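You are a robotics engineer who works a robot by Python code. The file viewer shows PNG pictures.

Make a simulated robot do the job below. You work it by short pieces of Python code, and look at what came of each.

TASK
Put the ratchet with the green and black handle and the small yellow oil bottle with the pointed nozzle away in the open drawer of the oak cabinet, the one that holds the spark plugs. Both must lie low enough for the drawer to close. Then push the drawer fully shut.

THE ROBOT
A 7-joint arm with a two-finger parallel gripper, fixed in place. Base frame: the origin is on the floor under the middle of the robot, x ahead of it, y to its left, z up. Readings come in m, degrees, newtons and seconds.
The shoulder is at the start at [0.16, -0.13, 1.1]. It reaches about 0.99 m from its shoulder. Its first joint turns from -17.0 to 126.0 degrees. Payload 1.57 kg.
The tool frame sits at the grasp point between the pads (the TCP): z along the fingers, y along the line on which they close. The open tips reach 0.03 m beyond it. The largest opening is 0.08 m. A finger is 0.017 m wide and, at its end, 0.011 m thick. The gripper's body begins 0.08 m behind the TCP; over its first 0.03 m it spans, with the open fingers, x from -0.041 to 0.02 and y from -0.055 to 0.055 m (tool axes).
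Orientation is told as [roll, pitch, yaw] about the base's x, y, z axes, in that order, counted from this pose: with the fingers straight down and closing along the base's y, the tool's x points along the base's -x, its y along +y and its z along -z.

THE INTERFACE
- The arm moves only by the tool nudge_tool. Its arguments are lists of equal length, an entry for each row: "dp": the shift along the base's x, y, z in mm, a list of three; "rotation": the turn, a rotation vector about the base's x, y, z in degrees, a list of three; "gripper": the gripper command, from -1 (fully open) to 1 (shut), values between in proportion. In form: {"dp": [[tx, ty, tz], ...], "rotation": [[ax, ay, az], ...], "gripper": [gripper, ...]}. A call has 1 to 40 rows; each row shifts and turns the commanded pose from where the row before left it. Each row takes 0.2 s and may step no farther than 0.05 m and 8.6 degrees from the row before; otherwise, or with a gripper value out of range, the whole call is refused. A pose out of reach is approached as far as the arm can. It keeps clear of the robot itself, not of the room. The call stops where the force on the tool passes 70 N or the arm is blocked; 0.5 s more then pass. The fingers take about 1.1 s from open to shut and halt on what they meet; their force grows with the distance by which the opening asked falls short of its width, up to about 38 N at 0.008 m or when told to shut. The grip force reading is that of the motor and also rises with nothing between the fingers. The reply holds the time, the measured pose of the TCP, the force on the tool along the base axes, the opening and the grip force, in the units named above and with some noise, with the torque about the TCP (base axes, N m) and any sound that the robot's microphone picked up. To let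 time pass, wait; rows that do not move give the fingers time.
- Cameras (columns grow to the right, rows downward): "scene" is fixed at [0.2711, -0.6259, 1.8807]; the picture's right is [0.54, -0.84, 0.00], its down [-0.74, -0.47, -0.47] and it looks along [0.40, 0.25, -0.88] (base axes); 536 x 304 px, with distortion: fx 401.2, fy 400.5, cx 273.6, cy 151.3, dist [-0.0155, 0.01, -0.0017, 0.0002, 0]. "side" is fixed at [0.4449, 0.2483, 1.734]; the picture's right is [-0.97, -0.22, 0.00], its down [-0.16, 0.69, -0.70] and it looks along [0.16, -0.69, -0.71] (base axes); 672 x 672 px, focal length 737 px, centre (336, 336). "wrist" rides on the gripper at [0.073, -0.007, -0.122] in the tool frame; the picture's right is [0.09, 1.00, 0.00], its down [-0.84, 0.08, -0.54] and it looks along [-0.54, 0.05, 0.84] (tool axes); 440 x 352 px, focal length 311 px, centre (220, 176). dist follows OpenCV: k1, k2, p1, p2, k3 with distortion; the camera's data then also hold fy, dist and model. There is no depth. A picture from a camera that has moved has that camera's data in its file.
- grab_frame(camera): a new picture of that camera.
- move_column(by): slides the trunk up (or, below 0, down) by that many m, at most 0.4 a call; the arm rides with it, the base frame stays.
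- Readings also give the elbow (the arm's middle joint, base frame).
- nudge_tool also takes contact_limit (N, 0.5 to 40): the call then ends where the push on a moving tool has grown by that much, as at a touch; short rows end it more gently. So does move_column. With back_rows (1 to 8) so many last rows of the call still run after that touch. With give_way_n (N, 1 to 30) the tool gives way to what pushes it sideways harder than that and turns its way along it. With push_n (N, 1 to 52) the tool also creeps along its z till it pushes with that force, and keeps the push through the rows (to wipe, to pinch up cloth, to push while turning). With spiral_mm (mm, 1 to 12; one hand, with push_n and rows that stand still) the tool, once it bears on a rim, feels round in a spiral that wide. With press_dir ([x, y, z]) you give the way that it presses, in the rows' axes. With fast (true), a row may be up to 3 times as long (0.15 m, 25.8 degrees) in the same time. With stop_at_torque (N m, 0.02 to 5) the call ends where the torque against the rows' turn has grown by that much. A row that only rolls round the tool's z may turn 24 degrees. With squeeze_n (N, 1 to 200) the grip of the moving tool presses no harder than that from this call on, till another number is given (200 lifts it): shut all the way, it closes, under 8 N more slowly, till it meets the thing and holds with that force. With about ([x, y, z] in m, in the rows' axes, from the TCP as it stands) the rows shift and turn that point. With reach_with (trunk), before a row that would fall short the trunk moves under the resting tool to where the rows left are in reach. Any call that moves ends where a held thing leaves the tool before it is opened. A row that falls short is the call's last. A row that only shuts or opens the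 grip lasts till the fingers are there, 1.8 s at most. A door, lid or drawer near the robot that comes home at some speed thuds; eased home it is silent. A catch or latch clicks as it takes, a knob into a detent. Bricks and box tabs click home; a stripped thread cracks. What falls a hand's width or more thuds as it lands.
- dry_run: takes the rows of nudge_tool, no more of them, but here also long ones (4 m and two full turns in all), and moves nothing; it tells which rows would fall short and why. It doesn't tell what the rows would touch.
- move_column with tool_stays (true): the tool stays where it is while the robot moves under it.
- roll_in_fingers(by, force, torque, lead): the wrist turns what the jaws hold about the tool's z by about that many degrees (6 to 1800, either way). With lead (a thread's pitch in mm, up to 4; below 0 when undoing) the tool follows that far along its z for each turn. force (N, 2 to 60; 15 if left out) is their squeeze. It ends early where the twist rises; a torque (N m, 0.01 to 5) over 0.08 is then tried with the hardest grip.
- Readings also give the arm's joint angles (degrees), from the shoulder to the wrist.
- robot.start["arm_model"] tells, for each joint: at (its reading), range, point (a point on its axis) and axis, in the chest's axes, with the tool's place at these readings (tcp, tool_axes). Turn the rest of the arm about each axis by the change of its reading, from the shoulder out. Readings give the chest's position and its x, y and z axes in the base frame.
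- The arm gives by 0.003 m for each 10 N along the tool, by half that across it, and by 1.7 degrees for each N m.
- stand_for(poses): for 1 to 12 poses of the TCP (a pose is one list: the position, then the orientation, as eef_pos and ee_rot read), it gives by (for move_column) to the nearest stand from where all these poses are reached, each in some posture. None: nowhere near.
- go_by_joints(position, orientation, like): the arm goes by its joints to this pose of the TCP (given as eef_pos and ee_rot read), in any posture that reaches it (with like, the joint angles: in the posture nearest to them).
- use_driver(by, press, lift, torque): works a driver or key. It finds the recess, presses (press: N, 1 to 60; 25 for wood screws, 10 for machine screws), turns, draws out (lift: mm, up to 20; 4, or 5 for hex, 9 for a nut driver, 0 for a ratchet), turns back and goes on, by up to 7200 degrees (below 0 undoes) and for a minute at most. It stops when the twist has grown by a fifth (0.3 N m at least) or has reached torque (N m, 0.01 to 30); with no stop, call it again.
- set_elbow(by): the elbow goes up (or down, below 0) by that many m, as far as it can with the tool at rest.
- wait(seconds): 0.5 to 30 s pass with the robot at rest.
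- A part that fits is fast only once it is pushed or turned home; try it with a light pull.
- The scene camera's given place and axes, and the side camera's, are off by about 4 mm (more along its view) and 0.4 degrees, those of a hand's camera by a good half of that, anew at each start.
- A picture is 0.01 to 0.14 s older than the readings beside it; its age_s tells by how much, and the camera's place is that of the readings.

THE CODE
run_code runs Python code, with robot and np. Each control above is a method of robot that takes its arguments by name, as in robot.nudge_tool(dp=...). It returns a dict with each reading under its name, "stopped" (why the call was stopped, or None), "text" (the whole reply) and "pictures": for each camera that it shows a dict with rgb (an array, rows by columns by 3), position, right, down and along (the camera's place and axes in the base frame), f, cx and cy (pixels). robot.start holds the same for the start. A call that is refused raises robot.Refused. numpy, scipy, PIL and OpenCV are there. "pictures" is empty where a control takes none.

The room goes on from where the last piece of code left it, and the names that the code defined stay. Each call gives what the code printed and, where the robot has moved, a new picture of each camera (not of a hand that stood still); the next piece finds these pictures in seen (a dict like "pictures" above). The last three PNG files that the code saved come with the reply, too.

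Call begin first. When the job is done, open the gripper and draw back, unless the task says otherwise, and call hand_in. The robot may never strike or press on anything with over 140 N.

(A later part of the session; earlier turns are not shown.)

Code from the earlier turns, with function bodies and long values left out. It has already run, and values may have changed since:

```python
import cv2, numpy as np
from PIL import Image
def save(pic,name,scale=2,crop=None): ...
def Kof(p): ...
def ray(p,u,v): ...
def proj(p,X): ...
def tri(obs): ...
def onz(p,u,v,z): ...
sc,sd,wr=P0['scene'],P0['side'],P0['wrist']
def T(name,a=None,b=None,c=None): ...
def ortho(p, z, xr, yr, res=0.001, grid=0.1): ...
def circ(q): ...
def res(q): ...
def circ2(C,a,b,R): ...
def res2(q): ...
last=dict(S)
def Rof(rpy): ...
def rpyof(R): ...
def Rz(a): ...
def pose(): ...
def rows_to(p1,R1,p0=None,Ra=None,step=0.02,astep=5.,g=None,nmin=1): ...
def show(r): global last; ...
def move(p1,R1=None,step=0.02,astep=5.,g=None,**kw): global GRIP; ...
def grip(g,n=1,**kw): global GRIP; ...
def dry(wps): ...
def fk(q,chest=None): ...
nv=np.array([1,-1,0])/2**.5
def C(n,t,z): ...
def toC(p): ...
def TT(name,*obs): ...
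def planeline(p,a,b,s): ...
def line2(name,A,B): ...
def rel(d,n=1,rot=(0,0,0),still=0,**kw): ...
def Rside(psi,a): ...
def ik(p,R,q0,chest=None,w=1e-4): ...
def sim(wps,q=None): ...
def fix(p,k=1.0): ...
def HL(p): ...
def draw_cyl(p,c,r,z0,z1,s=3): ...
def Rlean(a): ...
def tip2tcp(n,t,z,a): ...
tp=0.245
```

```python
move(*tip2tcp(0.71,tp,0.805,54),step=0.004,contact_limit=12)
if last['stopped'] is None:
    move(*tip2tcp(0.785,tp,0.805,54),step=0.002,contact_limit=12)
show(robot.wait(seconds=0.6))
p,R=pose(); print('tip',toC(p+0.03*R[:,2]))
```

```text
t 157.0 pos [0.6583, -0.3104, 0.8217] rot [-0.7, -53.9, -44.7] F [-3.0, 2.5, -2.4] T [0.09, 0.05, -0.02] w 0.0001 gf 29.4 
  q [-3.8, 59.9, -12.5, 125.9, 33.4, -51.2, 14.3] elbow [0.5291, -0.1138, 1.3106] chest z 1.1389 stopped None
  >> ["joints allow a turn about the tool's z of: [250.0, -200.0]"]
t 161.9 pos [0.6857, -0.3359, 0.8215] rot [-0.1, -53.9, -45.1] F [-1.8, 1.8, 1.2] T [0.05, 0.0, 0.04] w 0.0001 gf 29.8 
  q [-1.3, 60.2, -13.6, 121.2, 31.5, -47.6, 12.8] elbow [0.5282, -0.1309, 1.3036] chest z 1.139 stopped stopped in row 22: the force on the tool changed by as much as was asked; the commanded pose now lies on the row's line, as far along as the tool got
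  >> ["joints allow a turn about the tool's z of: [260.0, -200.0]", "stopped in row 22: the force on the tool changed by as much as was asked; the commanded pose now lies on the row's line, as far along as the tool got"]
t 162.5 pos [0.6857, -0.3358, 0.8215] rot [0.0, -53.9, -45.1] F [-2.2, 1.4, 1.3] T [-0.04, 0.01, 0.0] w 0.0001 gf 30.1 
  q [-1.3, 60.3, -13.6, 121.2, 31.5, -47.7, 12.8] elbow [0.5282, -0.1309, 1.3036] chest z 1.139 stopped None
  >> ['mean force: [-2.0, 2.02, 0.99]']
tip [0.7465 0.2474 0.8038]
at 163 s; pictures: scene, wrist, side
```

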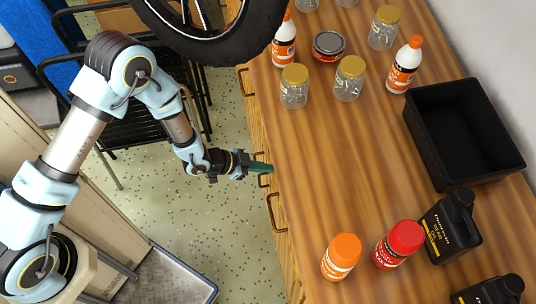

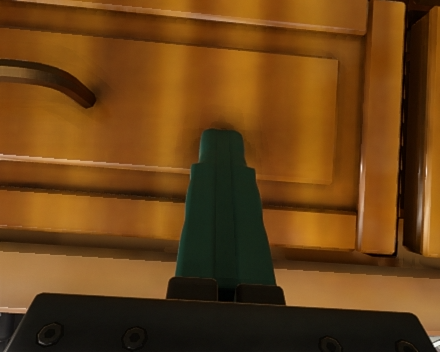

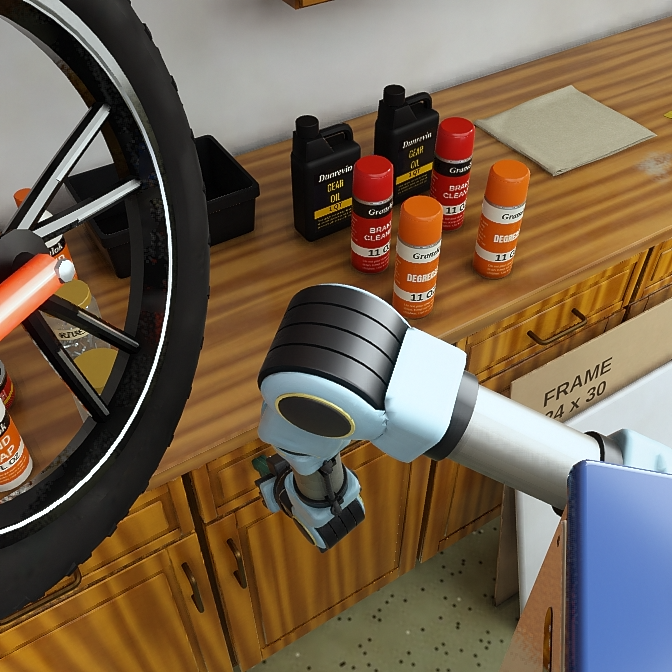

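```python
for i in range(4):
    rel(0.0015*nv,n=2,still=3)
    p,R=pose(); F=np.array(last['ft_force']); print('tip',toC(p+0.03*R[:,2]),'push',-F@nv)
    if -F@nv>16: break
rel(-0.02*nv,n=5)
rel(-0.09*nv,n=8)
Wc=robot.grab_frame(camera='wrist')['pictures']['wrist']
save(Wc,'a.png',3)
```

```text
t 163.6 pos [0.6854, -0.3361, 0.8212] rot [0.3, -54.3, -45.4] F [-4.1, 3.9, 1.6] T [0.01, 0.0, 0.03] w 0.0001 gf 29.6 
  q [-1.1, 60.4, -13.5, 121.2, 31.1, -48.2, 13.2] elbow [0.5285, -0.1316, 1.3024] chest z 1.139 stopped None
  >> ['mean force: [-4.6, 4.63, 2.5]', "joints allow a turn about the tool's z of: [260.0, -200.0]"]
tip [0.7467 0.247  0.8037] push 5.65685424949238
t 164.7 pos [0.6855, -0.3361, 0.8212] rot [0.3, -54.2, -45.4] F [-6.0, 6.0, 2.9] T [-0.01, 0.04, 0.01] w 0.0001 gf 29.4 
  q [-1.1, 60.4, -13.5, 121.2, 31.0, -48.1, 13.2] elbow [0.5285, -0.1316, 1.3024] chest z 1.139 stopped None
  >> ['mean force: [-6.05, 6.1, 2.46]', "joints allow a turn about the tool's z of: [260.0, -200.0]"]
tip [0.7467 0.2471 0.8037] push 8.48528137423857
t 165.8 pos [0.6855, -0.336, 0.8212] rot [0.2, -54.1, -45.6] F [-8.6, 6.7, 2.8] T [0.03, 0.04, -0.02] w 0.0001 gf 30.0 
  q [-1.1, 60.3, -13.5, 121.2, 31.2, -47.9, 13.1] elbow [0.5285, -0.1316, 1.3024] chest z 1.139 stopped None
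  >> ['mean force: [-8.93, 6.87, 3.4]', "joints allow a turn about the tool's z of: [260.0, -200.0]"]
tip [0.7466 0.247  0.8036] push 10.818733752154177
t 166.9 pos [0.6855, -0.3361, 0.8213] rot [0.2, -54.0, -45.4] F [-10.3, 8.9, 4.1] T [0.02, 0.05, -0.02] w 0.0001 gf 29.6 
  q [-1.1, 60.3, -13.5, 121.1, 31.1, -47.8, 13.1] elbow [0.5301, -0.1306, 1.3057] chest z 1.139 stopped None
  >> ['mean force: [-10.44, 8.62, 3.53]', "joints allow a turn about the tool's z of: [260.0, -200.0]"]
tip [0.7467 0.247  0.8037] push 13.576450198781712
t 168.3 pos [0.6746, -0.3271, 0.822] rot [0.3, -54.2, -45.3] F [-0.4, -0.2, -0.7] T [0.01, -0.02, 0.0] w 0.0001 gf 29.4 
  q [-2.0, 60.2, -12.9, 123.2, 31.8, -49.9, 13.8] elbow [0.5279, -0.1246, 1.3082] chest z 1.1389 stopped None
  >> ["joints allow a turn about the tool's z of: [250.0, -200.0]"]
t 170.4 pos [0.6105, -0.2643, 0.8229] rot [0.2, -54.2, -45.3] F [0.3, -0.5, 0.6] T [-0.01, 0.04, 0.02] w 0.0001 gf 29.2 
  q [-3.6, 59.3, -4.2, 134.2, 38.6, -61.8, 14.1] elbow [0.5239, -0.1101, 1.3122] chest z 1.1388 stopped None
  >> ["joints allow a turn about the tool's z of: [240.0, -190.0]"]
at 170 s; pictures: scene, wrist, side, a.png
```

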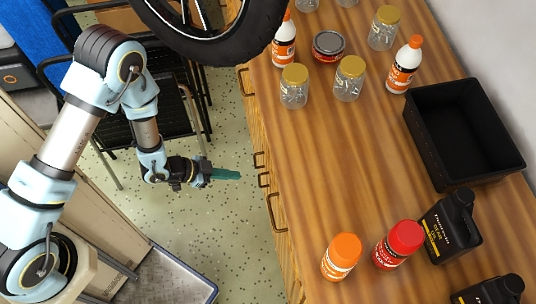

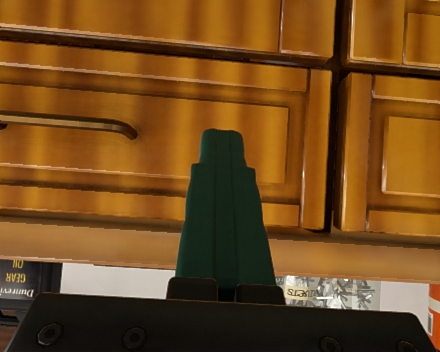

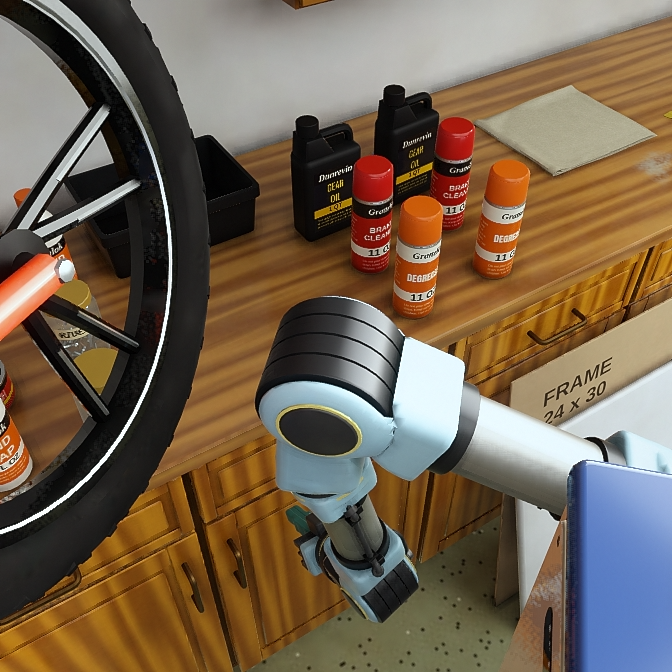

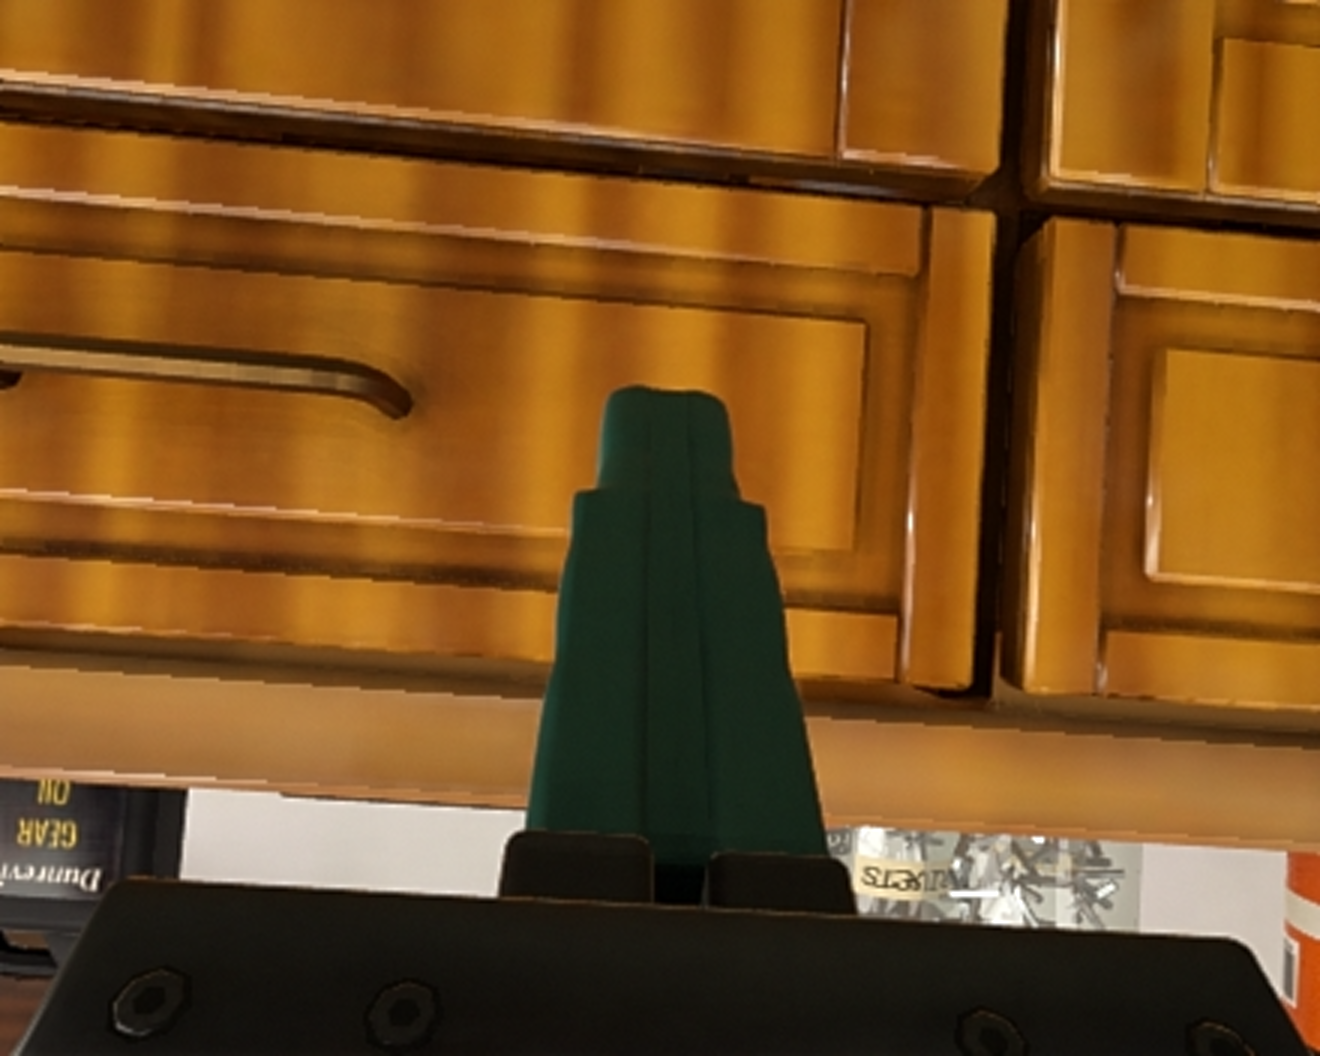

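```python
move(C(0.56,0.23,0.92),Rlean(15),step=0.012,astep=3,g=-1.0)
move(C(0.50,0.23,1.08),Rlean(0),step=0.015,astep=3)
move([0.4328,-0.03,1.2],Rof([0,0,-15]),step=0.015,astep=3)
show(robot.wait(seconds=1.0))
cE=robot.grab_frame(camera='scene')['pictures']['scene']; sE=robot.grab_frame(camera='side')['pictures']['side']
Image.fromarray(cv2.resize(np.vstack([sc['rgb'],cE['rgb']]),None,fx=2,fy=2,interpolation=cv2.INTER_CUBIC)).save('a.png')
Image.fromarray(np.hstack([sd['rgb'],sE['rgb']])).save('b.png')
Image.fromarray(cv2.resize(np.clip(np.abs(sc['rgb'].astype(int)-cE['rgb'].astype(int))*3,0,255).astype('u1'),None,fx=2,fy=2)).save('c.png')
```

```text
t 173.8 pos [0.5591, -0.2327, 0.9194] rot [0.2, -14.9, -44.9] F [0.5, 1.1, 0.3] T [0.03, 0.03, 0.02] w 0.0801 gf 0.1 
  q [-9.9, 31.2, -22.7, 135.5, 44.8, 4.2, -8.1] elbow [0.3981, -0.1031, 1.4675] chest z 1.1388 stopped None
  >> ["joints allow a turn about the tool's z of: [200.0, -280.0]"]
t 176.7 pos [0.5161, -0.1883, 1.0803] rot [0.0, -0.1, -44.9] F [0.5, 0.3, -0.9] T [-0.02, -0.04, 0.02] w 0.0801 gf 0.1 
  q [-4.2, 6.5, -14.5, 129.5, 2.3, 44.1, 33.1] elbow [0.246, -0.1354, 1.5375] chest z 1.1389 stopped None
  >> ["joints allow a turn about the tool's z of: [140.0, -210.0]"]
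t 180.6 pos [0.4324, -0.0312, 1.1999] rot [0.1, -0.1, -15.3] F [-0.7, -0.7, 0.0] T [0.03, -0.04, 0.0] w 0.0801 gf 0.1 
  q [-4.3, -13.3, 13.1, 127.9, 3.4, 65.0, 31.1] elbow [0.1019, -0.1279, 1.538] chest z 1.1393 stopped None
  >> ["joints allow a turn about the tool's z of: [20.0, -200.0]"]
t 181.6 pos [0.4323, -0.0312, 1.2] rot [0.1, -0.1, -15.3] F [-0.1, -0.4, -0.7] T [0.0, 0.01, 0.0] w 0.0801 gf 0.2 
  q [-4.3, -13.3, 13.1, 127.9, 3.4, 65.0, 31.1] elbow [0.1023, -0.1251, 1.5399] chest z 1.1393 stopped None
  >> ['mean force: [-0.04, 0.28, -0.08]']
at 182 s; pictures: scene, wrist, side, a.png, b.png, c.png
```

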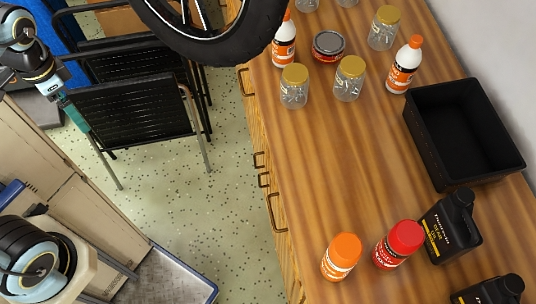

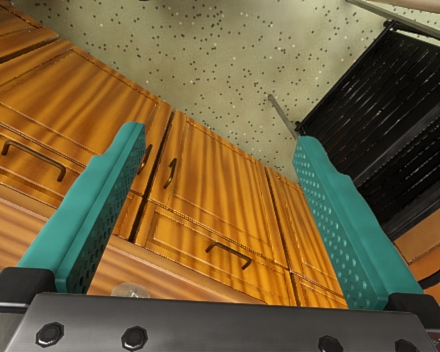

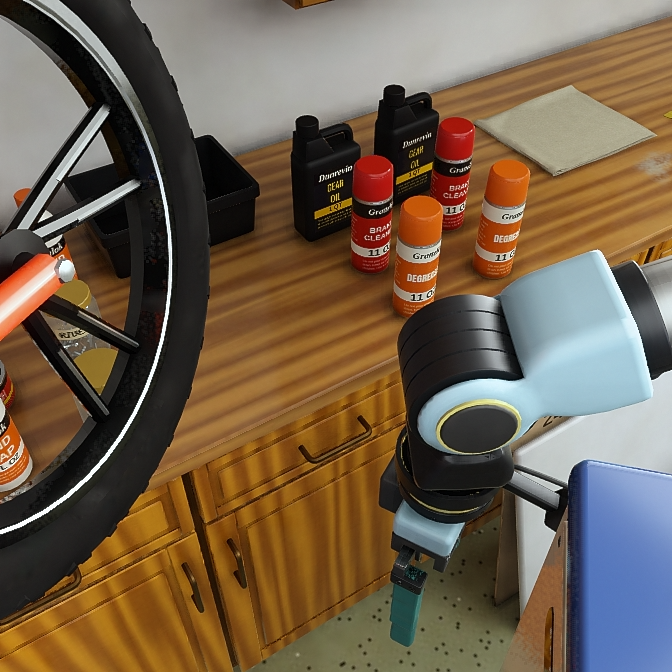

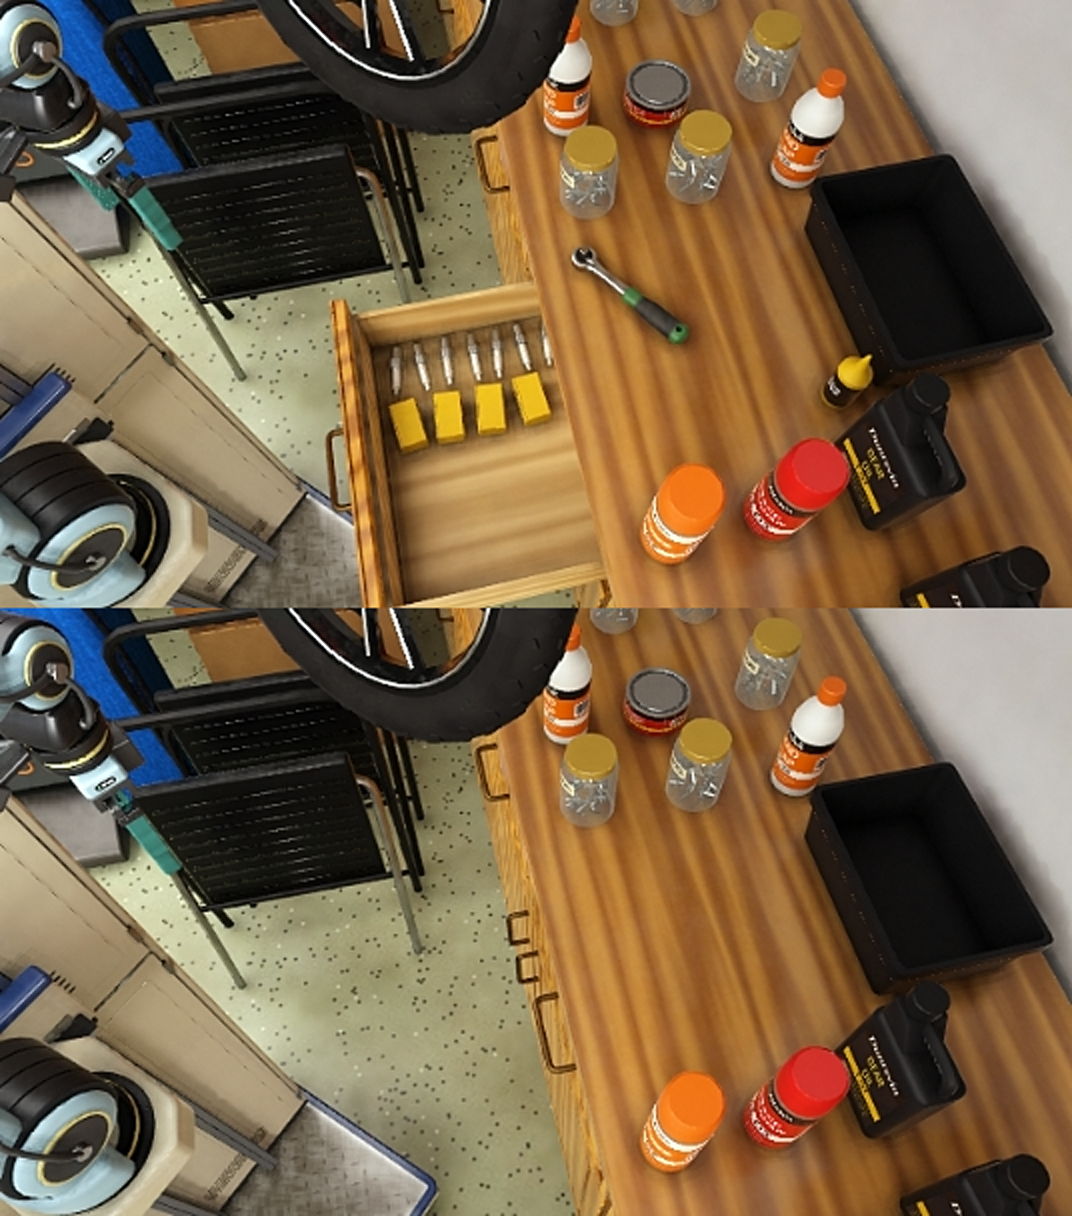

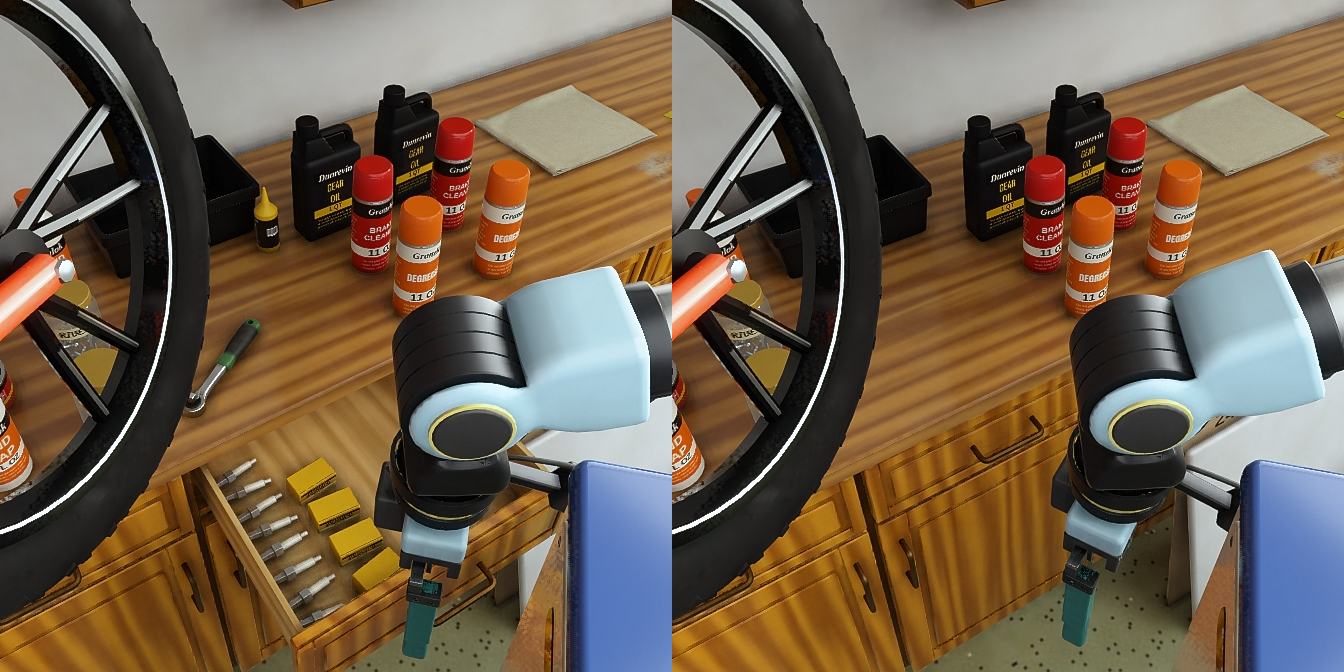

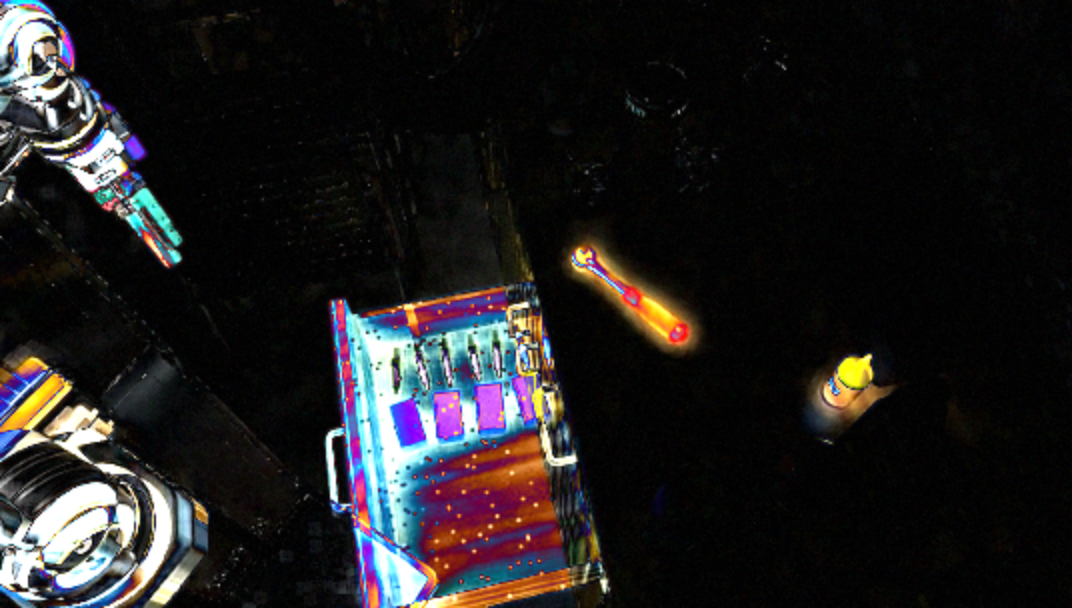

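Request:
hand_in()

```text
Handed in.
```

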